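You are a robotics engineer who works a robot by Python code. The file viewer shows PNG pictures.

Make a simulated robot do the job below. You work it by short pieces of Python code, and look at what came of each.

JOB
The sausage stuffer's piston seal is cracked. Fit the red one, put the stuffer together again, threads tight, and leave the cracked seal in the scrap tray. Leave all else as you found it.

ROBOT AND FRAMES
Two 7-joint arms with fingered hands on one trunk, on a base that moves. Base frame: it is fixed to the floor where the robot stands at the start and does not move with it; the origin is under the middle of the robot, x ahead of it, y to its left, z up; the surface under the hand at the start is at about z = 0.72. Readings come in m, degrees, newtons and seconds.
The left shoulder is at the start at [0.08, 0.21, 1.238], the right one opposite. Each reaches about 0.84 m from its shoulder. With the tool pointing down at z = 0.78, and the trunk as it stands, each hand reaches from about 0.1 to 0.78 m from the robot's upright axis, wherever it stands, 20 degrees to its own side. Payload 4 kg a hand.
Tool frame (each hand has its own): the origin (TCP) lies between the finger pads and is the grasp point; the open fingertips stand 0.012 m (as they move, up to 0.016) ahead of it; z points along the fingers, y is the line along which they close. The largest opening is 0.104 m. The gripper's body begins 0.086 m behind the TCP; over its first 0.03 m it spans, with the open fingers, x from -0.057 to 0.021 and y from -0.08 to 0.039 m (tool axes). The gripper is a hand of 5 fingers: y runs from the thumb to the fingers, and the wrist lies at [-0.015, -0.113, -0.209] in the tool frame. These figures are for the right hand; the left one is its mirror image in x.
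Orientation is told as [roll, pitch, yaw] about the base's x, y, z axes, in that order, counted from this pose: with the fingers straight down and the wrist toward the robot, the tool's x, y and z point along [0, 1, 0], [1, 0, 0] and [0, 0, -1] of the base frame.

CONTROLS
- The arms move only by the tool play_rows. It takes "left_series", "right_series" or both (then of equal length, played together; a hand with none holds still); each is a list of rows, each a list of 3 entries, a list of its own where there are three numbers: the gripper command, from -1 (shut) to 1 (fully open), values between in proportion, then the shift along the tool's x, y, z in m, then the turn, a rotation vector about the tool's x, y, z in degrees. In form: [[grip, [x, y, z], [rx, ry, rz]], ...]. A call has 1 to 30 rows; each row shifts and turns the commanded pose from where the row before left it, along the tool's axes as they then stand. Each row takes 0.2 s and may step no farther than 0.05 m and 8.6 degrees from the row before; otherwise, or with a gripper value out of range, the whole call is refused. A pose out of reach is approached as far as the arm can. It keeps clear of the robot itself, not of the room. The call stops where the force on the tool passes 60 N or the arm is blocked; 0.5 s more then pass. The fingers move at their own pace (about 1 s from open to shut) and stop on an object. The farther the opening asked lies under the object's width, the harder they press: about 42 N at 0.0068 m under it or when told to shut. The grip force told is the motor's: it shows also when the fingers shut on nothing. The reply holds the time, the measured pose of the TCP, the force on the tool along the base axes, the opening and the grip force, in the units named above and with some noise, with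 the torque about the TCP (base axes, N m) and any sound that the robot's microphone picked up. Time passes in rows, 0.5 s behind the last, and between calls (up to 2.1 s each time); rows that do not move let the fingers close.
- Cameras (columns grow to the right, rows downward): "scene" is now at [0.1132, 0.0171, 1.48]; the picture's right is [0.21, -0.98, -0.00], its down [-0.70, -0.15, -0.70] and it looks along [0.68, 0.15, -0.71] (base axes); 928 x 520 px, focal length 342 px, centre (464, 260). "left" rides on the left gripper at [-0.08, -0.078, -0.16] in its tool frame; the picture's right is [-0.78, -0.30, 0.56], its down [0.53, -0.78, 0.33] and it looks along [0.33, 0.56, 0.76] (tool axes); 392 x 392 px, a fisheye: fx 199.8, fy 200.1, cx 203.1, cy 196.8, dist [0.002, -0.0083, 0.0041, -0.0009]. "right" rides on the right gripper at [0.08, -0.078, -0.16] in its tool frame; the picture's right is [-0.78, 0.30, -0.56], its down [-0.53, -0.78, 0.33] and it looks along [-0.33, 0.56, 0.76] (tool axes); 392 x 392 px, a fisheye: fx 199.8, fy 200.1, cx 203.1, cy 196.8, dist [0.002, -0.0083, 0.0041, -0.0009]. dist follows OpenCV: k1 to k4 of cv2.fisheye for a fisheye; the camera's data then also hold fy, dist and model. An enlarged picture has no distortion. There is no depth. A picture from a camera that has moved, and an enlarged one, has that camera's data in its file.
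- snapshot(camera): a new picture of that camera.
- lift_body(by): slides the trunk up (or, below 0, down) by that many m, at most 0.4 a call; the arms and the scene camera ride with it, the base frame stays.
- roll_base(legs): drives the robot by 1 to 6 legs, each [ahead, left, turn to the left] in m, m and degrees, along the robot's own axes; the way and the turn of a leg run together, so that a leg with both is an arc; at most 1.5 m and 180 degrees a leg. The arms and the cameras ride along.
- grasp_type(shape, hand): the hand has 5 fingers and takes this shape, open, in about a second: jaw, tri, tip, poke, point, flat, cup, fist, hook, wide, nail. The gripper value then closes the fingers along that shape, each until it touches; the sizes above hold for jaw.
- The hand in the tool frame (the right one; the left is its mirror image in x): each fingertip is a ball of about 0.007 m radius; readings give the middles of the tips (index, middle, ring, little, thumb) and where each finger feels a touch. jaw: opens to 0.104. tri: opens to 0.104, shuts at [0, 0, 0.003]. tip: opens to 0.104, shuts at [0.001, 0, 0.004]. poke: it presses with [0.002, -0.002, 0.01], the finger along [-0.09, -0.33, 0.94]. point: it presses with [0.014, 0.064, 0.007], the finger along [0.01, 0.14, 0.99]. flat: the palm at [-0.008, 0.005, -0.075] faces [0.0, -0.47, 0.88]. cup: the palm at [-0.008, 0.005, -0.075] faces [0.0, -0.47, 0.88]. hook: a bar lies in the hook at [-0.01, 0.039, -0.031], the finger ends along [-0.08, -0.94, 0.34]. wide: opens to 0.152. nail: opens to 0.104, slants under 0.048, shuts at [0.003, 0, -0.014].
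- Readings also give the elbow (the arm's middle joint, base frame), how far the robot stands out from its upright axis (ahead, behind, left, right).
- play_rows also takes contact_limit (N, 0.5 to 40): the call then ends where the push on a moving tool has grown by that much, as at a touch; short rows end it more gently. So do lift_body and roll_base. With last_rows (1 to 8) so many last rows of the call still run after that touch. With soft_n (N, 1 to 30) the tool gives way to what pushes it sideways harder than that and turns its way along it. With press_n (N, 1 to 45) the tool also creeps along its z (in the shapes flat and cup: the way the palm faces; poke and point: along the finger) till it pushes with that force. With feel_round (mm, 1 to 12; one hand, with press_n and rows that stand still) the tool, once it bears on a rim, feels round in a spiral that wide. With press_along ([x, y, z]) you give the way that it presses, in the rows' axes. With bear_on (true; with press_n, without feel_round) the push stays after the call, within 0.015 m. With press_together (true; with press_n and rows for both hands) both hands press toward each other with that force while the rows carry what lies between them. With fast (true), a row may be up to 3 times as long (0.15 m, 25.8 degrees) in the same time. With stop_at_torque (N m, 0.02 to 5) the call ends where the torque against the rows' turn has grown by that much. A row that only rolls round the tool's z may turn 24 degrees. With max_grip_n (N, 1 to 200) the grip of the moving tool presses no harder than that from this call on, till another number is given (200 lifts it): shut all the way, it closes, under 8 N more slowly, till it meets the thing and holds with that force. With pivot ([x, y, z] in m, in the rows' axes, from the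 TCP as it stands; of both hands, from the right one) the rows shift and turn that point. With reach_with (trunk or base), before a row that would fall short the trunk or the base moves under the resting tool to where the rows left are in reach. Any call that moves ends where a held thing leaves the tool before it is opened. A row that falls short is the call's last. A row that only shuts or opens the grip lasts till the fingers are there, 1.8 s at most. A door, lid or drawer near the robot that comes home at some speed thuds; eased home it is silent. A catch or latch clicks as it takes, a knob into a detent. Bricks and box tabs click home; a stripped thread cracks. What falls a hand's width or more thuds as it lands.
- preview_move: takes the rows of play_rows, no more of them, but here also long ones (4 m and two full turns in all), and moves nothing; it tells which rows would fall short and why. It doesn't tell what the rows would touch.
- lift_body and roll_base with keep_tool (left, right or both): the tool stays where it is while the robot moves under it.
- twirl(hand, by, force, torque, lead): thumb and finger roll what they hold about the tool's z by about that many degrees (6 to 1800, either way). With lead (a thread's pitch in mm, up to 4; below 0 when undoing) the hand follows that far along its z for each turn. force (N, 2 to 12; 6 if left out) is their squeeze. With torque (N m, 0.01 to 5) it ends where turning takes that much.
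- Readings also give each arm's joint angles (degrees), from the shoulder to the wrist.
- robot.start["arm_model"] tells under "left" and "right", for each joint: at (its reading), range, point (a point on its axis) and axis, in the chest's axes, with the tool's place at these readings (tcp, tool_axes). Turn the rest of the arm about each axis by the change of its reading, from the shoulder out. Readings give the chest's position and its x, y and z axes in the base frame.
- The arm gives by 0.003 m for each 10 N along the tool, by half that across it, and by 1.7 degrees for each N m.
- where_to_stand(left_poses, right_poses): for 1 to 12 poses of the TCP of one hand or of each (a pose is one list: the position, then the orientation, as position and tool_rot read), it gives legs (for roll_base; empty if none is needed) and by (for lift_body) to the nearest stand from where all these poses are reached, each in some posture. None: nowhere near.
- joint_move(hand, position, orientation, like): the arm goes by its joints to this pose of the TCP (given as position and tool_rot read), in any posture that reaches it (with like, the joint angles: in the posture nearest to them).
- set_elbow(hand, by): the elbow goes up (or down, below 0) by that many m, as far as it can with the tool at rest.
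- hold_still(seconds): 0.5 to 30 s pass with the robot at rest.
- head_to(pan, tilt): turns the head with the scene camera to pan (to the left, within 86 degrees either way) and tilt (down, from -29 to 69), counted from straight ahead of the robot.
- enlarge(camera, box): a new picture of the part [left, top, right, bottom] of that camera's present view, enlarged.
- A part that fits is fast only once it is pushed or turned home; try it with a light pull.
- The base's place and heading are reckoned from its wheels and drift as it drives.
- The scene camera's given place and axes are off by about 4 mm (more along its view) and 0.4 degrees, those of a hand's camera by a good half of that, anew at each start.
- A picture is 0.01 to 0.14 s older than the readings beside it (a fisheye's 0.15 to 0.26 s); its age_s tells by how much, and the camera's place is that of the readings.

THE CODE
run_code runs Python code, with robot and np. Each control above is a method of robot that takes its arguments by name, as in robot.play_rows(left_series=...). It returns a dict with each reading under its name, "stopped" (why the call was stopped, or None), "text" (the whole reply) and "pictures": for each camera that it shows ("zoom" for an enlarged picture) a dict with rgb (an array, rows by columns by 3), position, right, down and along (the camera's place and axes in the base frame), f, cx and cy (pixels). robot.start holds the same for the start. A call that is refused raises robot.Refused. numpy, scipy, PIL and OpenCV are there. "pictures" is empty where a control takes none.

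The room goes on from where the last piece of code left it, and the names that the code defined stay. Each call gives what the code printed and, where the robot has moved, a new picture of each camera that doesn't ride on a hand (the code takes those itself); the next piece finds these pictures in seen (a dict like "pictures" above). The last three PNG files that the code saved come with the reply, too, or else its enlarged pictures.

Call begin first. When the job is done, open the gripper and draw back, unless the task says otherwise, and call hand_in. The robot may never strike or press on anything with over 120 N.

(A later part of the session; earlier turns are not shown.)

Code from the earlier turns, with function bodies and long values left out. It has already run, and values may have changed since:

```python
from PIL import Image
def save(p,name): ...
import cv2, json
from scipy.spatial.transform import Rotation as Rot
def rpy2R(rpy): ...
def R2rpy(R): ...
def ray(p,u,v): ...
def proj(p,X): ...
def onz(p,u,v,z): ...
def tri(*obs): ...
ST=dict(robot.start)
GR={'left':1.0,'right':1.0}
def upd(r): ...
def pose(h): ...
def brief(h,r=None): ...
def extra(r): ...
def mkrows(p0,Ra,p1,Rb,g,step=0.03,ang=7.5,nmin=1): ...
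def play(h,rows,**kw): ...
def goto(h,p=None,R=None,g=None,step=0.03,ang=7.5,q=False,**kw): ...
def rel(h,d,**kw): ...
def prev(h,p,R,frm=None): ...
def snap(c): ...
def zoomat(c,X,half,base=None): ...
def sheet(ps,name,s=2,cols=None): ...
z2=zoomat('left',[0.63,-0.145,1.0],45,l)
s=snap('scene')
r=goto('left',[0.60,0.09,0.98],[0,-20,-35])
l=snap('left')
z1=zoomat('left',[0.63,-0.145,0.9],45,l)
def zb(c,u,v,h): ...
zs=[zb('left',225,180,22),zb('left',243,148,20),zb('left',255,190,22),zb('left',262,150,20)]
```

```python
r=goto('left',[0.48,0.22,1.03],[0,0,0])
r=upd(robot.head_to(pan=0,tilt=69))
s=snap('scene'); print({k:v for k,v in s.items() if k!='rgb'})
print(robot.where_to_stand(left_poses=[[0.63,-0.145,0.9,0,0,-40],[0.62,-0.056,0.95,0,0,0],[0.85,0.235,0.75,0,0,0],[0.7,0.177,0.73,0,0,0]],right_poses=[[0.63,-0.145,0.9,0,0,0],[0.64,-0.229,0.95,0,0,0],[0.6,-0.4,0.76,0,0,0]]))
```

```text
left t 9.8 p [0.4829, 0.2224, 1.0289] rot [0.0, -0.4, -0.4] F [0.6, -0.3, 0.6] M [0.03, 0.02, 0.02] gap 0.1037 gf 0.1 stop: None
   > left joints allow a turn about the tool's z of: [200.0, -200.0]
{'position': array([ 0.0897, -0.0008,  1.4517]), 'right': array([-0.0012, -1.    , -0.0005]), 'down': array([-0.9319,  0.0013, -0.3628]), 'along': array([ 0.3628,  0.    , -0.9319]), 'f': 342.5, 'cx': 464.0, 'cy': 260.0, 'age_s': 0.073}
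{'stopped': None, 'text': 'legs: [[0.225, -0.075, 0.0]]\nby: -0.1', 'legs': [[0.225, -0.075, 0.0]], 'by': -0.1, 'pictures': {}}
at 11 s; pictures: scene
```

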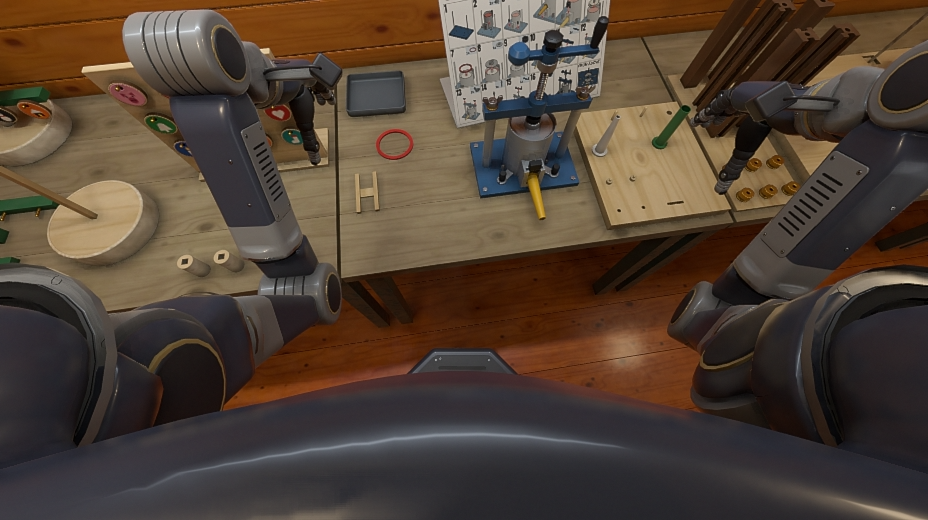

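```python
r=upd(robot.roll_base(legs=[[0.13,-0.11,0],[0,0,6]])); print(r['text'])
r=upd(robot.head_to(pan=-5,tilt=52))
s=snap('scene')
save(zoomat('scene',[0.63,-0.145,0.88],105,s),'a.png')
```

```text
time_s: 13.3
left_position: [0.5883, 0.158, 1.0285]
left_tool_rot: [0.0, -0.3, 5.4]
left_wrist_force: [-0.3, -1.0, -0.1]
left_moment: [0.02, -0.05, 0.0]
left_finger_gap: 0.1037
left_gripper_force: 0.1
left_shape: jaw
left_fingertips: [[-0.0057, 0.0578, 0.0033], [0.0106, 0.059, 0.0034], [0.0277, 0.0597, 0.0003], [0.0425, 0.0574, -0.0189], [0.0, -0.0596, 0.0016]]
left_joint angles: [7.4, 32.3, -2.0, 115.3, 5.0, -110.2, -2.6]
left_elbow: [0.329, 0.1377, 0.9731]
right_position: [0.5845, -0.428, 1.0508]
right_tool_rot: [0.0, 0.0, 6.0]
right_wrist_force: [0.4, -0.4, 0.0]
right_moment: [-0.02, -0.01, 0.01]
right_finger_gap: 0.1036
right_gripper_force: 0.1
right_shape: jaw
right_fingertips: [[0.0056, 0.0579, 0.0025], [-0.0117, 0.0594, 0.0047], [-0.0282, 0.0596, 0.0005], [-0.043, 0.0572, -0.019], [0.0, -0.0593, 0.001]]
right_joint angles: [51.7, 37.6, -17.7, 117.6, 34.3, -115.6, -8.7]
right_elbow: [0.3482, -0.439, 0.9869]
trunk travel left (down, up): [-0.613, 0.227]
robot x, y, heading: [0.1303, -0.1127, 5.9]
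stands out: [0.558, 0.27, 0.284, 0.423]
chest position: [0.1342, -0.1135, 1.2388]
chest axes: [[0.9946, 0.104, -0.0016], [-0.104, 0.9946, 0.0008], [0.0017, -0.0006, 1.0]]
head pan, tilt: [-0.1, 68.6]
at 14 s; pictures: scene, a.png
```

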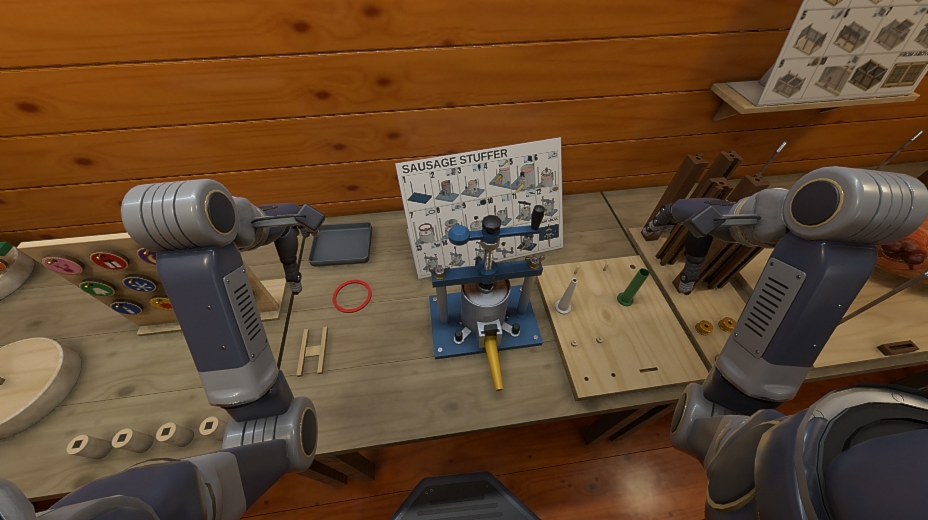

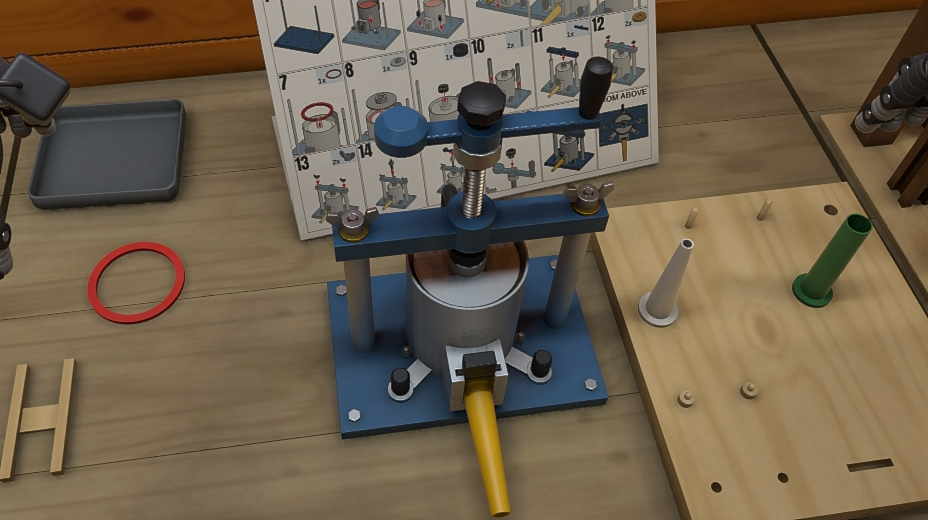

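```python
VIEWS=[]
def view(h,targets=(),half=40,raw=True):
    r=upd(robot.hold_still(seconds=0.5))
    p,R=pose(h)
    b=snap(h); out=[]
    b['tp']=p;b['tR']=R;b['h']=h
    for X in targets:
        z=zoomat(h,X,half,b); z['tp']=p;z['tR']=R;z['h']=h; out.append(z)
    VIEWS.append((b,out))
    return b,out
T=[[0.78,-0.1,0.85],[0.63,-0.145,0.93],[0.60,-0.145,0.74]]
goto('left',[0.45,0.2,1.03],[0,0,6],q=True)
outs=[]
for p,o in [([0.50,-0.30,1.05],[0,0,6]),([0.47,-0.25,0.97],[0,-25,0]),([0.49,-0.13,0.98],[0,-15,-25]),([0.47,-0.16,0.90],[-20,-35,0]),([0.50,-0.22,1.12],[15,10,-10]),([0.52,-0.33,0.97],[15,-10,40]),([0.50,-0.30,1.10],[-15,-10,25])]:
    goto('right',p,o)
    b,out=view('right',T); outs+=[out[1]]
sheet(outs,'a.png',1,4)
sheet([v[0] for v in VIEWS],'b.png',1,4)
```

```text
right t 18.2 p [0.5004, -0.2992, 1.0498] rot [0.0, 0.0, 6.0] F [0.9, 0.0, 0.0] M [-0.05, -0.01, -0.04] gap 0.1037 gf 0.1 stop: None
   > right joints allow a turn about the tool's z of: [60.0, -220.0]
right t 19.4 p [0.4972, -0.2964, 1.0427] rot [-0.2, -1.8, 5.4] F [0.2, 0.3, -0.1] M [0.02, -0.02, -0.02] gap 0.1037 gf 0.1 stop: None
   > right hand out of reach, approached as far as the arm can: row 1 (row 1: the arm would meet the robot's body; short by 0.017 m and 4.0 degrees)
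   > right joints allow a turn about the tool's z of: [0.0, -240.0]
right t 20.1 p [0.4973, -0.2966, 1.0427] rot [-0.1, -1.8, 5.5] F [-0.3, 0.6, 0.4] M [0.03, 0.0, 0.0] gap 0.1037 gf 0.0 stop: None
   > right hand out of reach, approached as far as the arm can: row 1 (row 1: the arm would meet the robot's body; short by 0.029 m and 6.0 degrees)
   > right joints allow a turn about the tool's z of: [0.0, -240.0]
right t 20.9 p [0.4972, -0.2966, 1.0427] rot [-0.2, -1.8, 5.5] F [0.2, 0.2, 1.1] M [0.01, 0.0, -0.03] gap 0.1037 gf 0.1 stop: None
   > right hand out of reach, approached as far as the arm can: row 1 (row 1: the arm would meet the robot's body; short by 0.028 m and 6.0 degrees)
   > right joints allow a turn about the tool's z of: [0.0, -240.0]
right t 22.8 p [0.5016, -0.2189, 1.1211] rot [15.3, 9.8, -10.2] F [0.2, -0.7, -0.1] M [-0.01, 0.0, 0.0] gap 0.1037 gf 0.1 stop: None
   > right joints allow a turn about the tool's z of: [40.0, -210.0]
right t 25.5 p [0.5183, -0.3297, 0.9687] rot [15.1, -10.1, 40.1] F [-0.4, -0.2, -0.3] M [0.0, 0.02, -0.02] gap 0.1037 gf 0.0 stop: None
   > right joints allow a turn about the tool's z of: [80.0, -170.0]
right t 27.4 p [0.5037, -0.307, 1.0695] rot [-8.1, -9.2, 28.6] F [0.0, 0.3, 0.4] M [-0.01, 0.03, -0.02] gap 0.1037 gf 0.0 stop: None
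   > right hand out of reach, approached as far as the arm can: row 4 (row 4: the arm would meet the robot's body; short by 0.004 m and 1.0 degrees)
   > right joints allow a turn about the tool's z of: [0.0, -170.0]
at 28 s; pictures: scene, a.png, b.png
```

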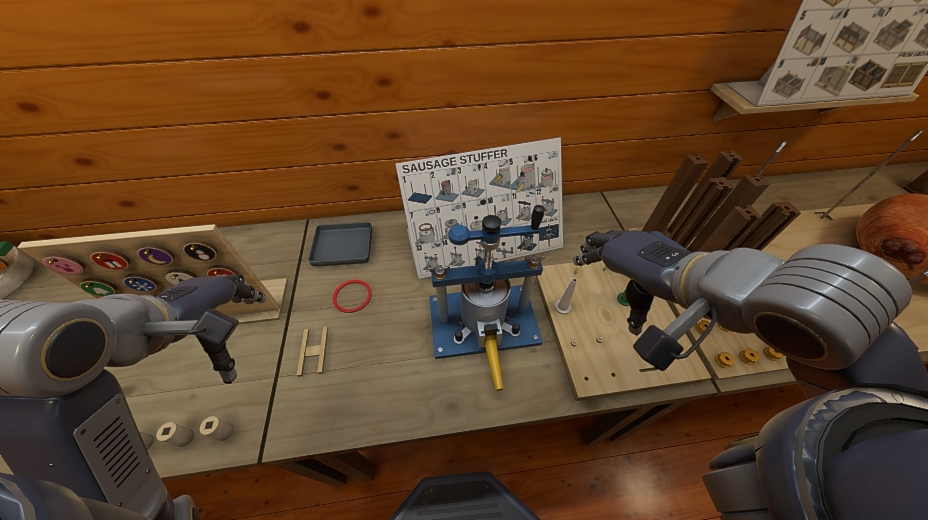

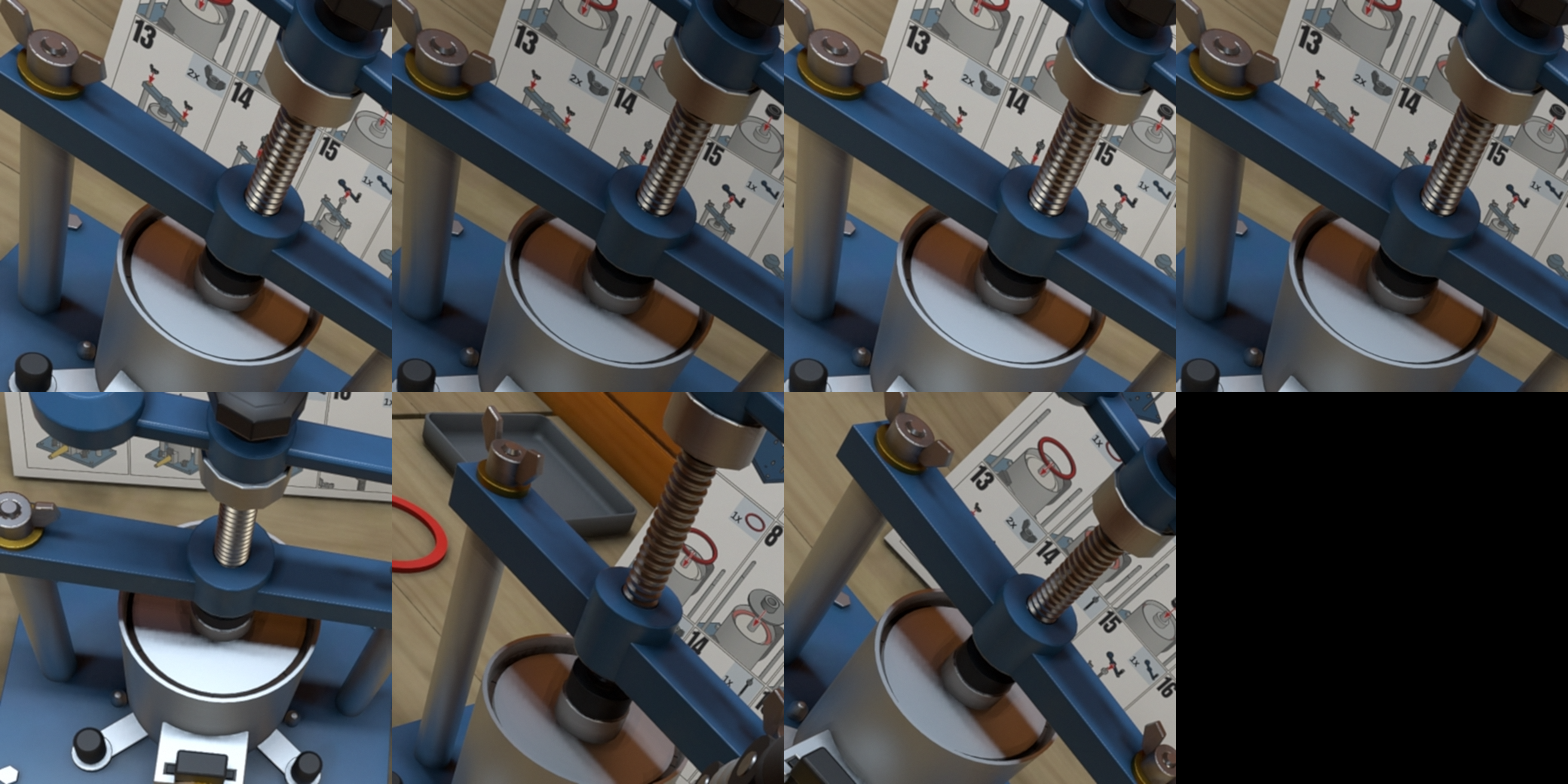

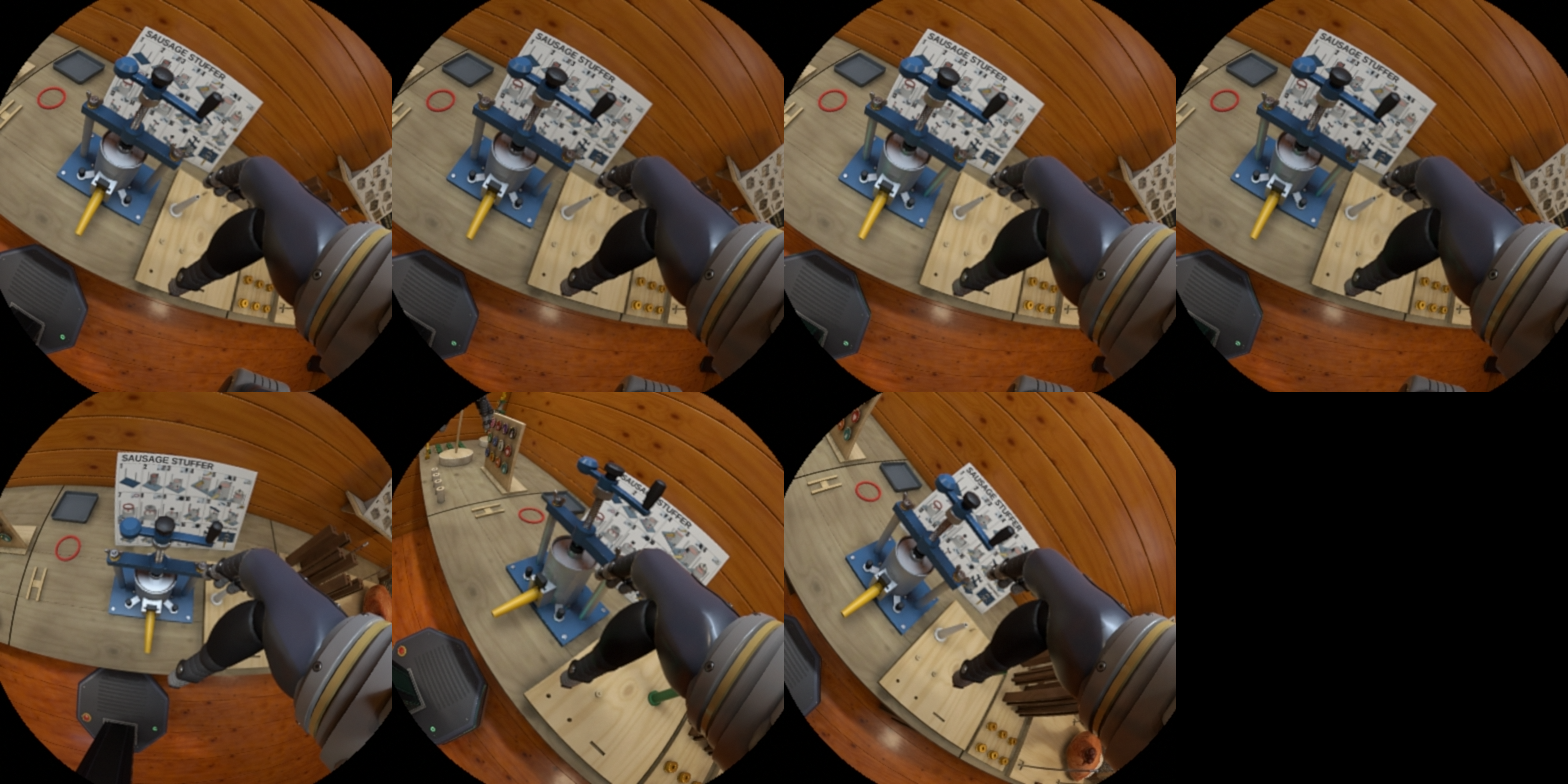

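```python
goto('right',[0.55,-0.33,1.12],[0,0,6],q=True)
outs=[]
for p,o in [([0.62,-0.30,1.16],[0,10,0]),([0.66,-0.22,1.17],[10,20,-15]),([0.66,-0.38,1.02],[20,0,20]),([0.58,-0.36,0.92],[25,-10,10])]:
    if p[2]<1.1 and pose('right')[0][2]>1.14: goto('right',[0.64,-0.38,1.16],[10,10,0],q=True)
    goto('right',p,o)
    b,out=view('right',T); outs+=[b]
goto('right',[0.56,-0.42,1.05],[0,0,6],q=True)
for p,o in [([0.55,0.08,1.03],[0,0,6]),([0.55,0.03,0.93],[-15,-15,-20]),([0.62,0.10,0.90],[-25,-10,-10]),([0.66,0.08,1.02],[-20,0,-20]),([0.58,0.02,1.12],[0,10,0]),([0.64,-0.04,1.17],[-10,20,15]),([0.52,-0.04,1.14],[-15,10,20]),([0.52,0.05,1.08],[8,-5,-25])]:
    goto('left',p,o)
    b,out=view('left',T); outs+=[b]
goto('left',[0.55,0.15,1.03],[0,0,6],q=True)
sheet(outs,'a.png',1,4)
```

```text
right t 30.2 p [0.6209, -0.301, 1.1605] rot [-0.2, 10.3, -0.2] F [-0.1, 0.2, 0.1] M [0.01, -0.02, -0.02] gap 0.1037 gf 0.1 stop: None
   > right joints allow a turn about the tool's z of: [10.0, -120.0]
right t 32.0 p [0.6594, -0.2189, 1.1698] rot [9.6, 19.6, -14.9] F [0.0, 0.4, 0.1] M [-0.01, 0.03, 0.04] gap 0.1037 gf 0.1 stop: None
   > right joints allow a turn about the tool's z of: [40.0, -130.0]
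right t 36.3 p [0.6593, -0.3818, 1.0171] rot [19.9, 0.2, 20.0] F [-0.4, -0.9, 0.1] M [0.03, 0.01, -0.01] gap 0.1037 gf 0.2 stop: None
   > right joints allow a turn about the tool's z of: [180.0, -100.0]
right t 39.1 p [0.5814, -0.3593, 0.9203] rot [25.1, -10.0, 10.1] F [0.3, 0.2, -0.4] M [0.03, -0.02, -0.03] gap 0.1037 gf 0.1 stop: None
   > right joints allow a turn about the tool's z of: [90.0, -170.0]
left t 42.7 p [0.5497, 0.079, 1.0312] rot [-0.1, -0.2, 5.9] F [0.2, 0.4, -0.4] M [0.0, -0.01, 0.0] gap 0.1037 gf 0.0 stop: None
   > left joints allow a turn about the tool's z of: [230.0, -110.0]
left t 44.6 p [0.5507, 0.0302, 0.9293] rot [-15.3, -15.1, -19.9] F [0.8, 0.1, -0.1] M [0.0, 0.01, 0.01] gap 0.1037 gf 0.0 stop: None
   > left joints allow a turn about the tool's z of: [200.0, -120.0]
left t 46.4 p [0.6189, 0.1023, 0.8999] rot [-25.2, -9.7, -9.8] F [0.2, 0.5, -0.2] M [0.01, -0.03, 0.0] gap 0.1037 gf 0.0 stop: None
   > left joints allow a turn about the tool's z of: [160.0, -170.0]
left t 48.4 p [0.6592, 0.0759, 1.0208] rot [-20.0, -0.1, -19.6] F [0.6, -0.2, 0.3] M [-0.01, 0.02, 0.0] gap 0.1037 gf 0.1 stop: None
   > left joints allow a turn about the tool's z of: [100.0, -160.0]
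left t 50.5 p [0.58, 0.0218, 1.12] rot [0.4, 10.0, 0.0] F [0.8, 0.3, 0.0] M [0.01, -0.01, 0.01] gap 0.1037 gf 0.1 stop: None
   > left joints allow a turn about the tool's z of: [140.0, -70.0]
left t 52.4 p [0.6385, -0.0398, 1.1701] rot [-10.2, 20.2, 14.8] F [0.1, 0.6, 0.1] M [0.01, -0.02, 0.0] gap 0.1037 gf 0.0 stop: None
   > left joints allow a turn about the tool's z of: [130.0, -50.0]
left t 54.4 p [0.5213, -0.0401, 1.1378] rot [-15.3, 9.9, 20.0] F [1.2, -0.8, 0.5] M [0.0, 0.0, 0.0] gap 0.1037 gf 0.1 stop: None
   > left joints allow a turn about the tool's z of: [230.0, -80.0]
left t 56.9 p [0.52, 0.0502, 1.0798] rot [8.1, -5.1, -25.0] F [-1.2, 0.0, -0.4] M [-0.02, 0.01, 0.02] gap 0.1037 gf 0.0 stop: None
   > left joints allow a turn about the tool's z of: [220.0, -110.0]
at 59 s; pictures: scene, a.png
```

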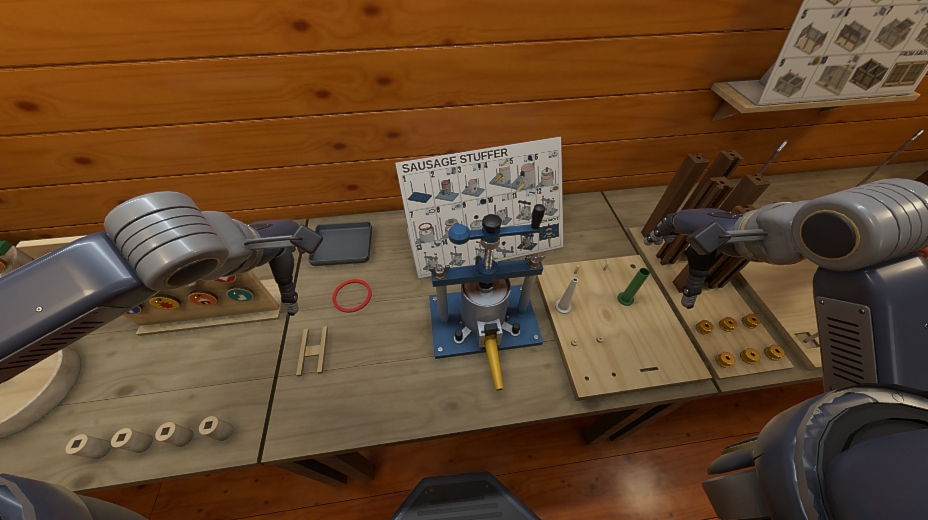

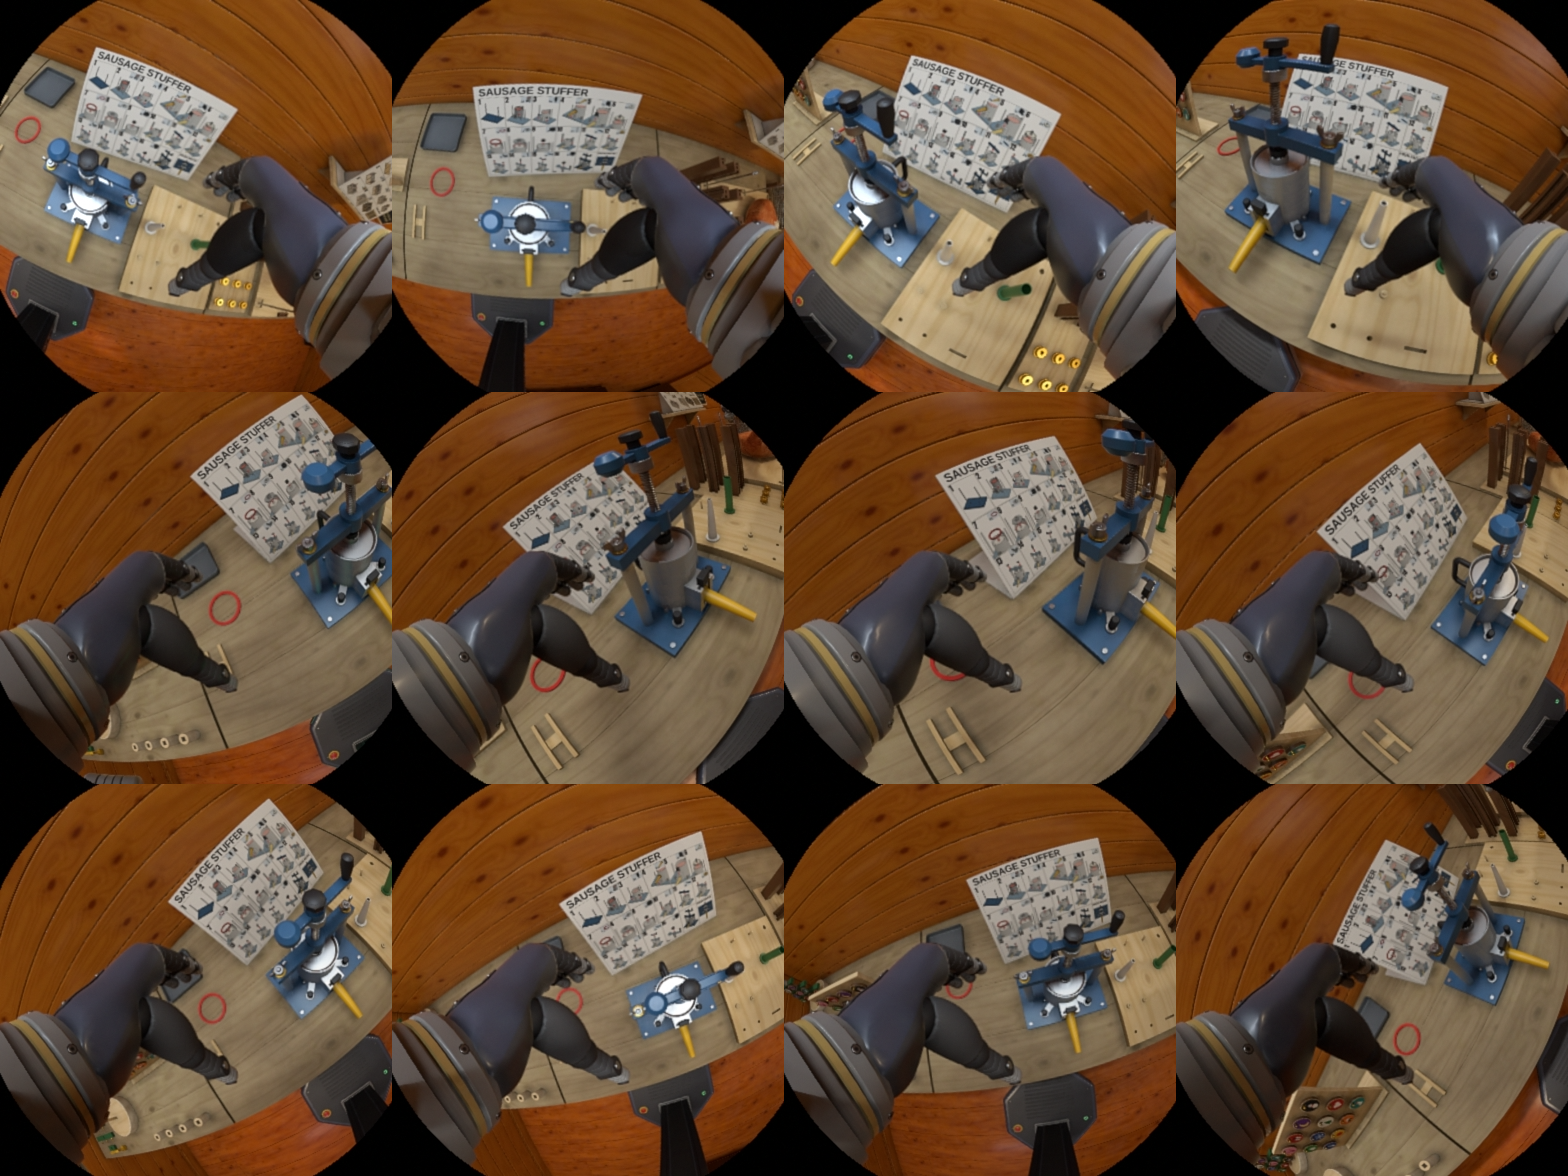

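```python
from scipy.optimize import least_squares
s=snap('scene'); s['h']='scene'
sz=[zoomat('scene',X,50,s) for X in T]
for z in sz: z['h']='scene'
groups=[[v[0]]+v[1] for i,v in enumerate(VIEWS) if i not in (2,3)]+[[s]+sz]
sift=cv2.SIFT_create(nfeatures=1500,contrastThreshold=0.02)
def camdirs(p,uv):
    u,v=uv[:,0],uv[:,1]
    if p.get('model')=='fisheye':
        x=(u-p['cx'])/p['f']; y=(v-p['cy'])/p['fy']; td=np.hypot(x,y); th=td.copy(); k=p['dist']
        for i in range(20): th=td/(1+k[0]*th**2+k[1]*th**4+k[2]*th**6+k[3]*th**8)
        d=np.c_[x/td*np.sin(th),y/td*np.sin(th),np.cos(th)]
    else: d=np.c_[(u-p['cx'])/p['f'],(v-p['cy'])/p['f'],np.ones(len(u))]
    return d/np.linalg.norm(d,axis=1)[:,None]
def camR(p):
    M=np.c_[p['right'],p['down'],p['along']]; U,_,Vt=np.linalg.svd(M); return U@Vt
feat=[]
for g in groups:
    D=[];K=[]
    for p in g[1:]:
        gray=cv2.cvtColor(p['rgb'],cv2.COLOR_RGB2GRAY)
        kp,de=sift.detectAndCompute(gray,None)
        if de is None: continue
        uv=np.array([k.pt for k in kp])-0.25
        K.append(camdirs(p,uv));D.append(de)
    feat.append((np.vstack(K),np.vstack(D),np.array(g[0]['position']),camR(g[0]),g[0]['h']))
print([len(f[0]) for f in feat])
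print({k:v for k,v in groups[0][1].items() if k!='rgb'})
bf=cv2.BFMatcher()
def pairres(o1,d1,o2,d2):
    n=np.cross(d1,d2); nn=np.linalg.norm(n,axis=1); b=o2-o1
    dist=(n@b)/nn
    t1=np.einsum('ij,ij->i',np.cross(b,d2),n)/nn**2; t2=np.einsum('ij,ij->i',np.cross(b,d1),n)/nn**2
    return dist,t1,t2
M=[]
for i in range(len(feat)):
    for j in range(i+1,len(feat)):
        fi,fj=feat[i],feat[j]
        if np.linalg.norm(fi[2]-fj[2])<0.04: continue
        ms=[m for m,n in bf.knnMatch(fi[1],fj[1],k=2) if m.distance<0.72*n.distance]
        if len(ms)<5: continue
        a_=fi[0][[m.queryIdx for m in ms]]; b_=fj[0][[m.trainIdx for m in ms]]
        d,t1,t2=pairres(fi[2],a_@fi[3].T,fj[2],b_@fj[3].T)
        ok=(abs(d)<0.012)&(t1>0.15)&(t2>0.15)&(t1<1.1)&(t2<1.1)
        if ok.sum()>=8: M.append((i,j,a_[ok][:80],b_[ok][:80]))
print(len(M),sum(len(m[2]) for m in M))
idx={'left':0,'right':1,'scene':2}
def res(x,pv=True):
    P=[]
    for k,f in enumerate(feat):
        c=x[6*idx[f[4]]:6*idx[f[4]]+6]; e=x[18+6*k:24+6*k] if pv else np.zeros(6)
        P.append((f[2]+f[3]@c[:3]+e[:3],Rot.from_rotvec(e[3:]).as_matrix()@f[3]@Rot.from_rotvec(c[3:]).as_matrix()))
    out=[]
    for i,j,a_,b_ in M:
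        d,t1,t2=pairres(P[i][0],a_@P[i][1].T,P[j][0],b_@P[j][1].T)
        out.append(d/np.hypot(t1,t2)/0.0006)
    out.append(x[:18]/np.array(([0.003]*3+[0.005]*3)*2+[0.005]*3+[0.008]*3))
    if pv: out.append(x[18:]/np.tile([0.0003]*3+[0.0008]*3,len(feat)))
    return np.concatenate(out)
x0=np.zeros(18+6*len(feat))
print(np.median(abs(res(x0))))
sol=least_squares(res,x0,loss='soft_l1',x_scale=0.001,max_nfev=30)
sol=least_squares(res,sol.x,loss='cauchy',x_scale=0.001,max_nfev=30)
print(np.median(abs(res(sol.x))),np.median(abs(res(sol.x,False))))
print(sol.x[:18].reshape(3,6)*[1000,1000,1000,57.3,57.3,57.3])
print(sol.x[18:].reshape(-1,6)*[1000,1000,1000,57.3,57.3,57.3])
```

```text
[1866, 1897, 1560, 1484, 2100, 1704, 1313, 1465, 1461, 1763, 1751, 1798, 1572, 1859, 1503, 1703, 2027, 2841]
{'position': array([ 0.4139, -0.226 ,  1.2109]), 'right': array([ 0.3769, -0.7418,  0.5547]), 'down': array([-0.7178, -0.6124, -0.3314]), 'along': array([ 0.5854, -0.2732, -0.7632]), 'f': 663.9, 'cx': 455.2, 'cy': 554.2, 'age_s': 0.204, 'tp': array([ 0.5006, -0.2992,  1.0497]), 'tR': array([[-0.1045,  0.9945,  0.    ],
       [ 0.9945,  0.1045,  0.    ],
       [ 0.    ,  0.    , -1.    ]]), 'h': 'right'}
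152 11508
4.87890743311565
0.2659880466279765 2.0981453801546186
[[-1.0394  1.0017  0.3077 -0.1091 -0.0427 -0.0855]
 [ 2.411   3.8956 -1.173  -0.115   0.0313  0.1341]
 [ 1.4936  1.3899 -0.9393  0.5932  0.1377 -0.1807]]
[[ 0.08   -0.3102  0.0178 -0.067  -0.0083 -0.0082]
 [-0.0399  0.0359 -0.053   0.0293  0.0227  0.0839]
 [ 1.1961 -0.0955  0.0567  0.017  -0.0075 -0.0897]
 [-0.0559  0.0068 -1.343   0.0012  0.0141 -0.0069]
 [ 0.0848  0.0771 -0.147   0.1492 -0.0881 -0.017 ]
 [-1.4323  0.0327 -0.2375 -0.003   0.0381  0.0266]
 [-0.0229  0.8428  0.1194 -0.0015  0.0684 -0.0026]
 [ 0.0633 -0.026   0.6007  0.1172 -0.0343 -0.0094]
 [-1.1057 -0.7741  0.071  -0.0448 -0.0137  0.0106]
 [-0.9576  0.218  -0.8002  0.0354  0.0219  0.0137]
 [-0.0602  0.0438  0.1184 -0.0361 -0.0165 -0.0046]
 [-1.1554 -0.0987 -0.0009  0.0008  0.1397 -0.077 ]
 [-1.7742 -0.0434  0.1975 -0.0979  0.0077  0.0295]
 [ 0.3093 -0.1646 -1.119  -0.0047 -0.0161 -0.1113]
 [-2.6939  1.1077  0.6849  0.0088 -0.1013 -0.012 ]
 [ 0.0354  0.0369 -1.778  -0.0197  0.0268  0.0222]
 [ 0.9346  0.0962 -0.7116  0.0512 -0.0065 -0.0019]
 [-0.0056 -0.005  -0.0003 -0.0019 -0.0023  0.0005]]
at 59 s; pictures: 166_zoom.png, 167_zoom.png, 168_zoom.png
```

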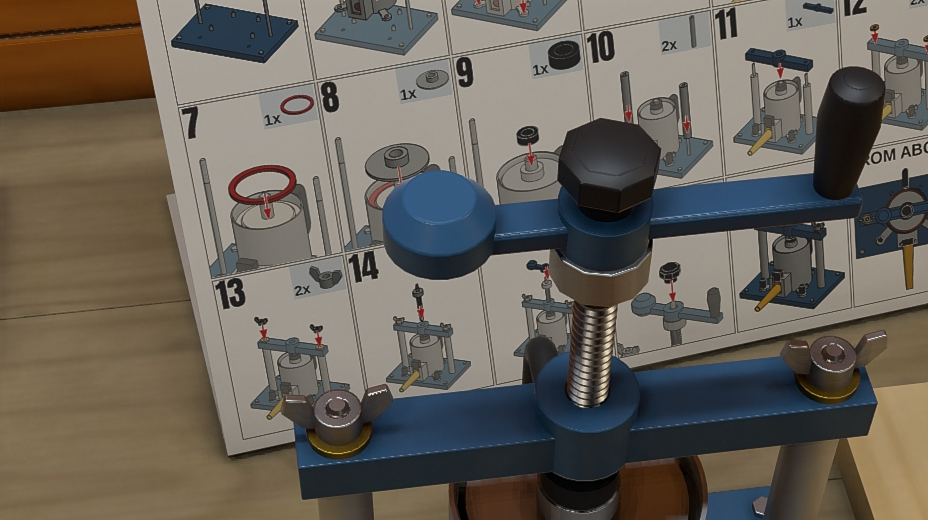

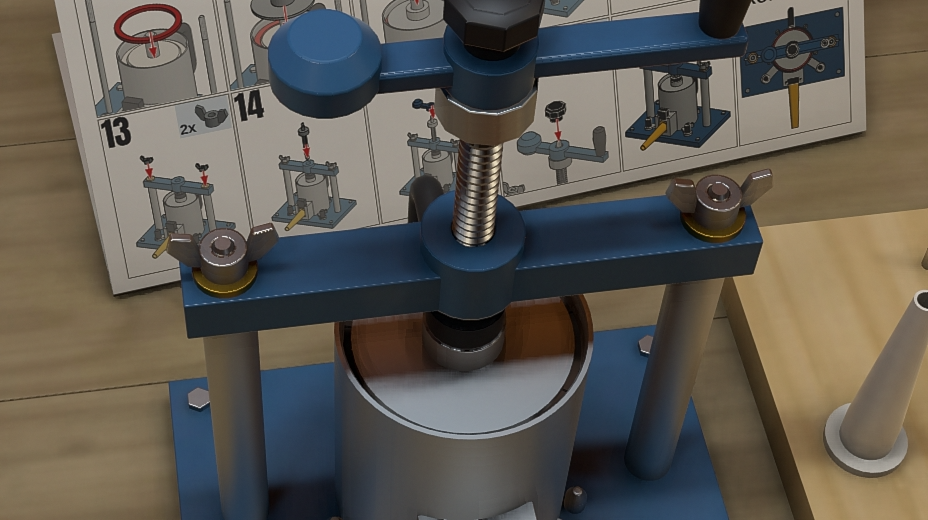

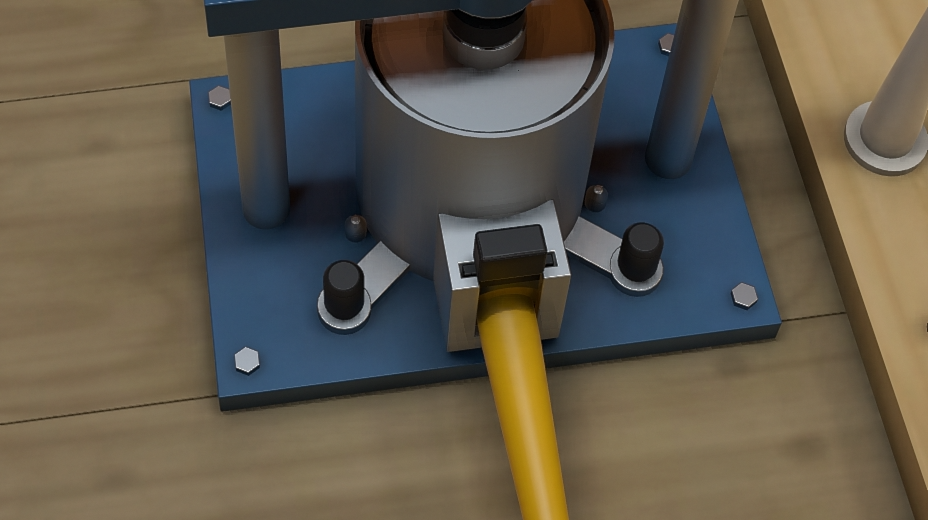

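```python
nm=sum(len(m[2]) for m in M)
def res2(x):
    P=[]
    for k,f in enumerate(feat):
        c=x[6*idx[f[4]]:6*idx[f[4]]+6]; e=x[18+6*k:24+6*k]
        P.append((f[2]+f[3]@c[:3]+e[:3],Rot.from_rotvec(e[3:]).as_matrix()@f[3]@Rot.from_rotvec(c[3:]).as_matrix()))
    out=[]
    for i,j,a_,b_ in M:
        d,t1,t2=pairres(P[i][0],a_@P[i][1].T,P[j][0],b_@P[j][1].T)
        e=d/np.hypot(t1,t2)/0.0004
        out.append(np.sign(e)*np.sqrt(np.log1p(e**2))*0.7)
    out.append(x[:18]/np.array(([0.002]*3+[0.004]*3)*2+[0.004]*3+[0.007]*3))
    out.append(x[18:]/np.tile([0.0007]*3+[0.001]*3,len(feat)))
    return np.concatenate(out)
sol2=least_squares(res2,sol.x,x_scale=0.001,max_nfev=40)
sc=[1000,1000,1000,57.3,57.3,57.3]
print(sol2.x[:18].reshape(3,6)*sc)
C=np.linalg.inv(sol2.jac.T@sol2.jac); print(np.sqrt(np.diag(C))[:18].reshape(3,6)*sc)
print(sol2.x[18:].reshape(-1,6)*sc)
CAL={h:sol2.x[6*i:6*i+6].copy() for h,i in idx.items()}
def fix(p,h=None,e=None):
    if p.get('fixed'): return p
    h=h or p['h']; c=CAL[h]; R=camR(p); q=dict(p)
    e=np.zeros(6) if e is None else e
    q['position']=np.array(p['position'])+R@c[:3]+e[:3]
    R=Rot.from_rotvec(e[3:]).as_matrix()@R@Rot.from_rotvec(c[3:]).as_matrix()
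    q['right'],q['down'],q['along']=R[:,0],R[:,1],R[:,2]; q['fixed']=True; q['h']=h
    return q
G=[[fix(p,e=sol2.x[18+6*k:24+6*k]) for p in g] for k,g in enumerate(groups)]
sheet([G[k][2] for k in (3,8,10,11)],'a.png',2,2)
sheet([G[k][2] for k in (6,7,12,14)],'b.png',2,2)
```

```text
[[-1.1425  1.793   0.3432 -0.065  -0.0412 -0.0885]
 [ 2.4412  3.7404 -1.5563 -0.1063  0.0645  0.1412]
 [ 1.4746  1.5013 -1.7792  0.6213  0.1313 -0.1897]]
[[0.6762 0.712  0.8647 0.0527 0.0495 0.0561]
 [0.6508 0.6709 0.8998 0.0511 0.0507 0.0535]
 [1.1657 1.1147 1.5289 0.0771 0.0861 0.0773]]
[[ 0.1455 -0.54   -0.1128 -0.0682 -0.0105  0.0009]
 [ 0.0026  0.0954 -0.0342  0.0091  0.0315  0.0712]
 [ 1.0377 -0.1551  0.0224  0.0274 -0.0376 -0.0726]
 [ 0.0016 -0.0501 -1.2452 -0.046   0.0339 -0.0166]
 [ 0.3377  0.2877  0.1103  0.0912 -0.0558 -0.0307]
 [-0.7536 -0.0649 -0.0825 -0.0013  0.0671  0.0328]
 [ 0.0737  0.8044  0.3667  0.014   0.0312  0.0036]
 [ 0.2712 -0.0475  0.8156  0.0656 -0.0407 -0.023 ]
 [-0.8021 -0.9621 -0.0341 -0.0718 -0.0021  0.0155]
 [-0.3118  0.3675 -0.4422  0.02    0.0158  0.0166]
 [ 0.1387  0.0515  0.3524 -0.0353 -0.0349  0.0057]
 [-0.8311 -0.0854  0.0724  0.0221  0.0831 -0.0481]
 [-0.9865 -0.1909  0.8812 -0.0614  0.016   0.0419]
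 [ 0.9545 -0.6614 -0.6211  0.0213 -0.0274 -0.071 ]
 [-0.8539  0.8969  1.3319  0.0223 -0.028   0.0058]
 [ 0.6066  0.0935 -1.0214 -0.0287  0.0224  0.0253]
 [ 1.0417  0.2093 -0.3762  0.0333 -0.0239 -0.0027]
 [-0.0688 -0.0462  0.016  -0.0043 -0.0127  0.0015]]
at 59 s; pictures: a.png, b.png
```

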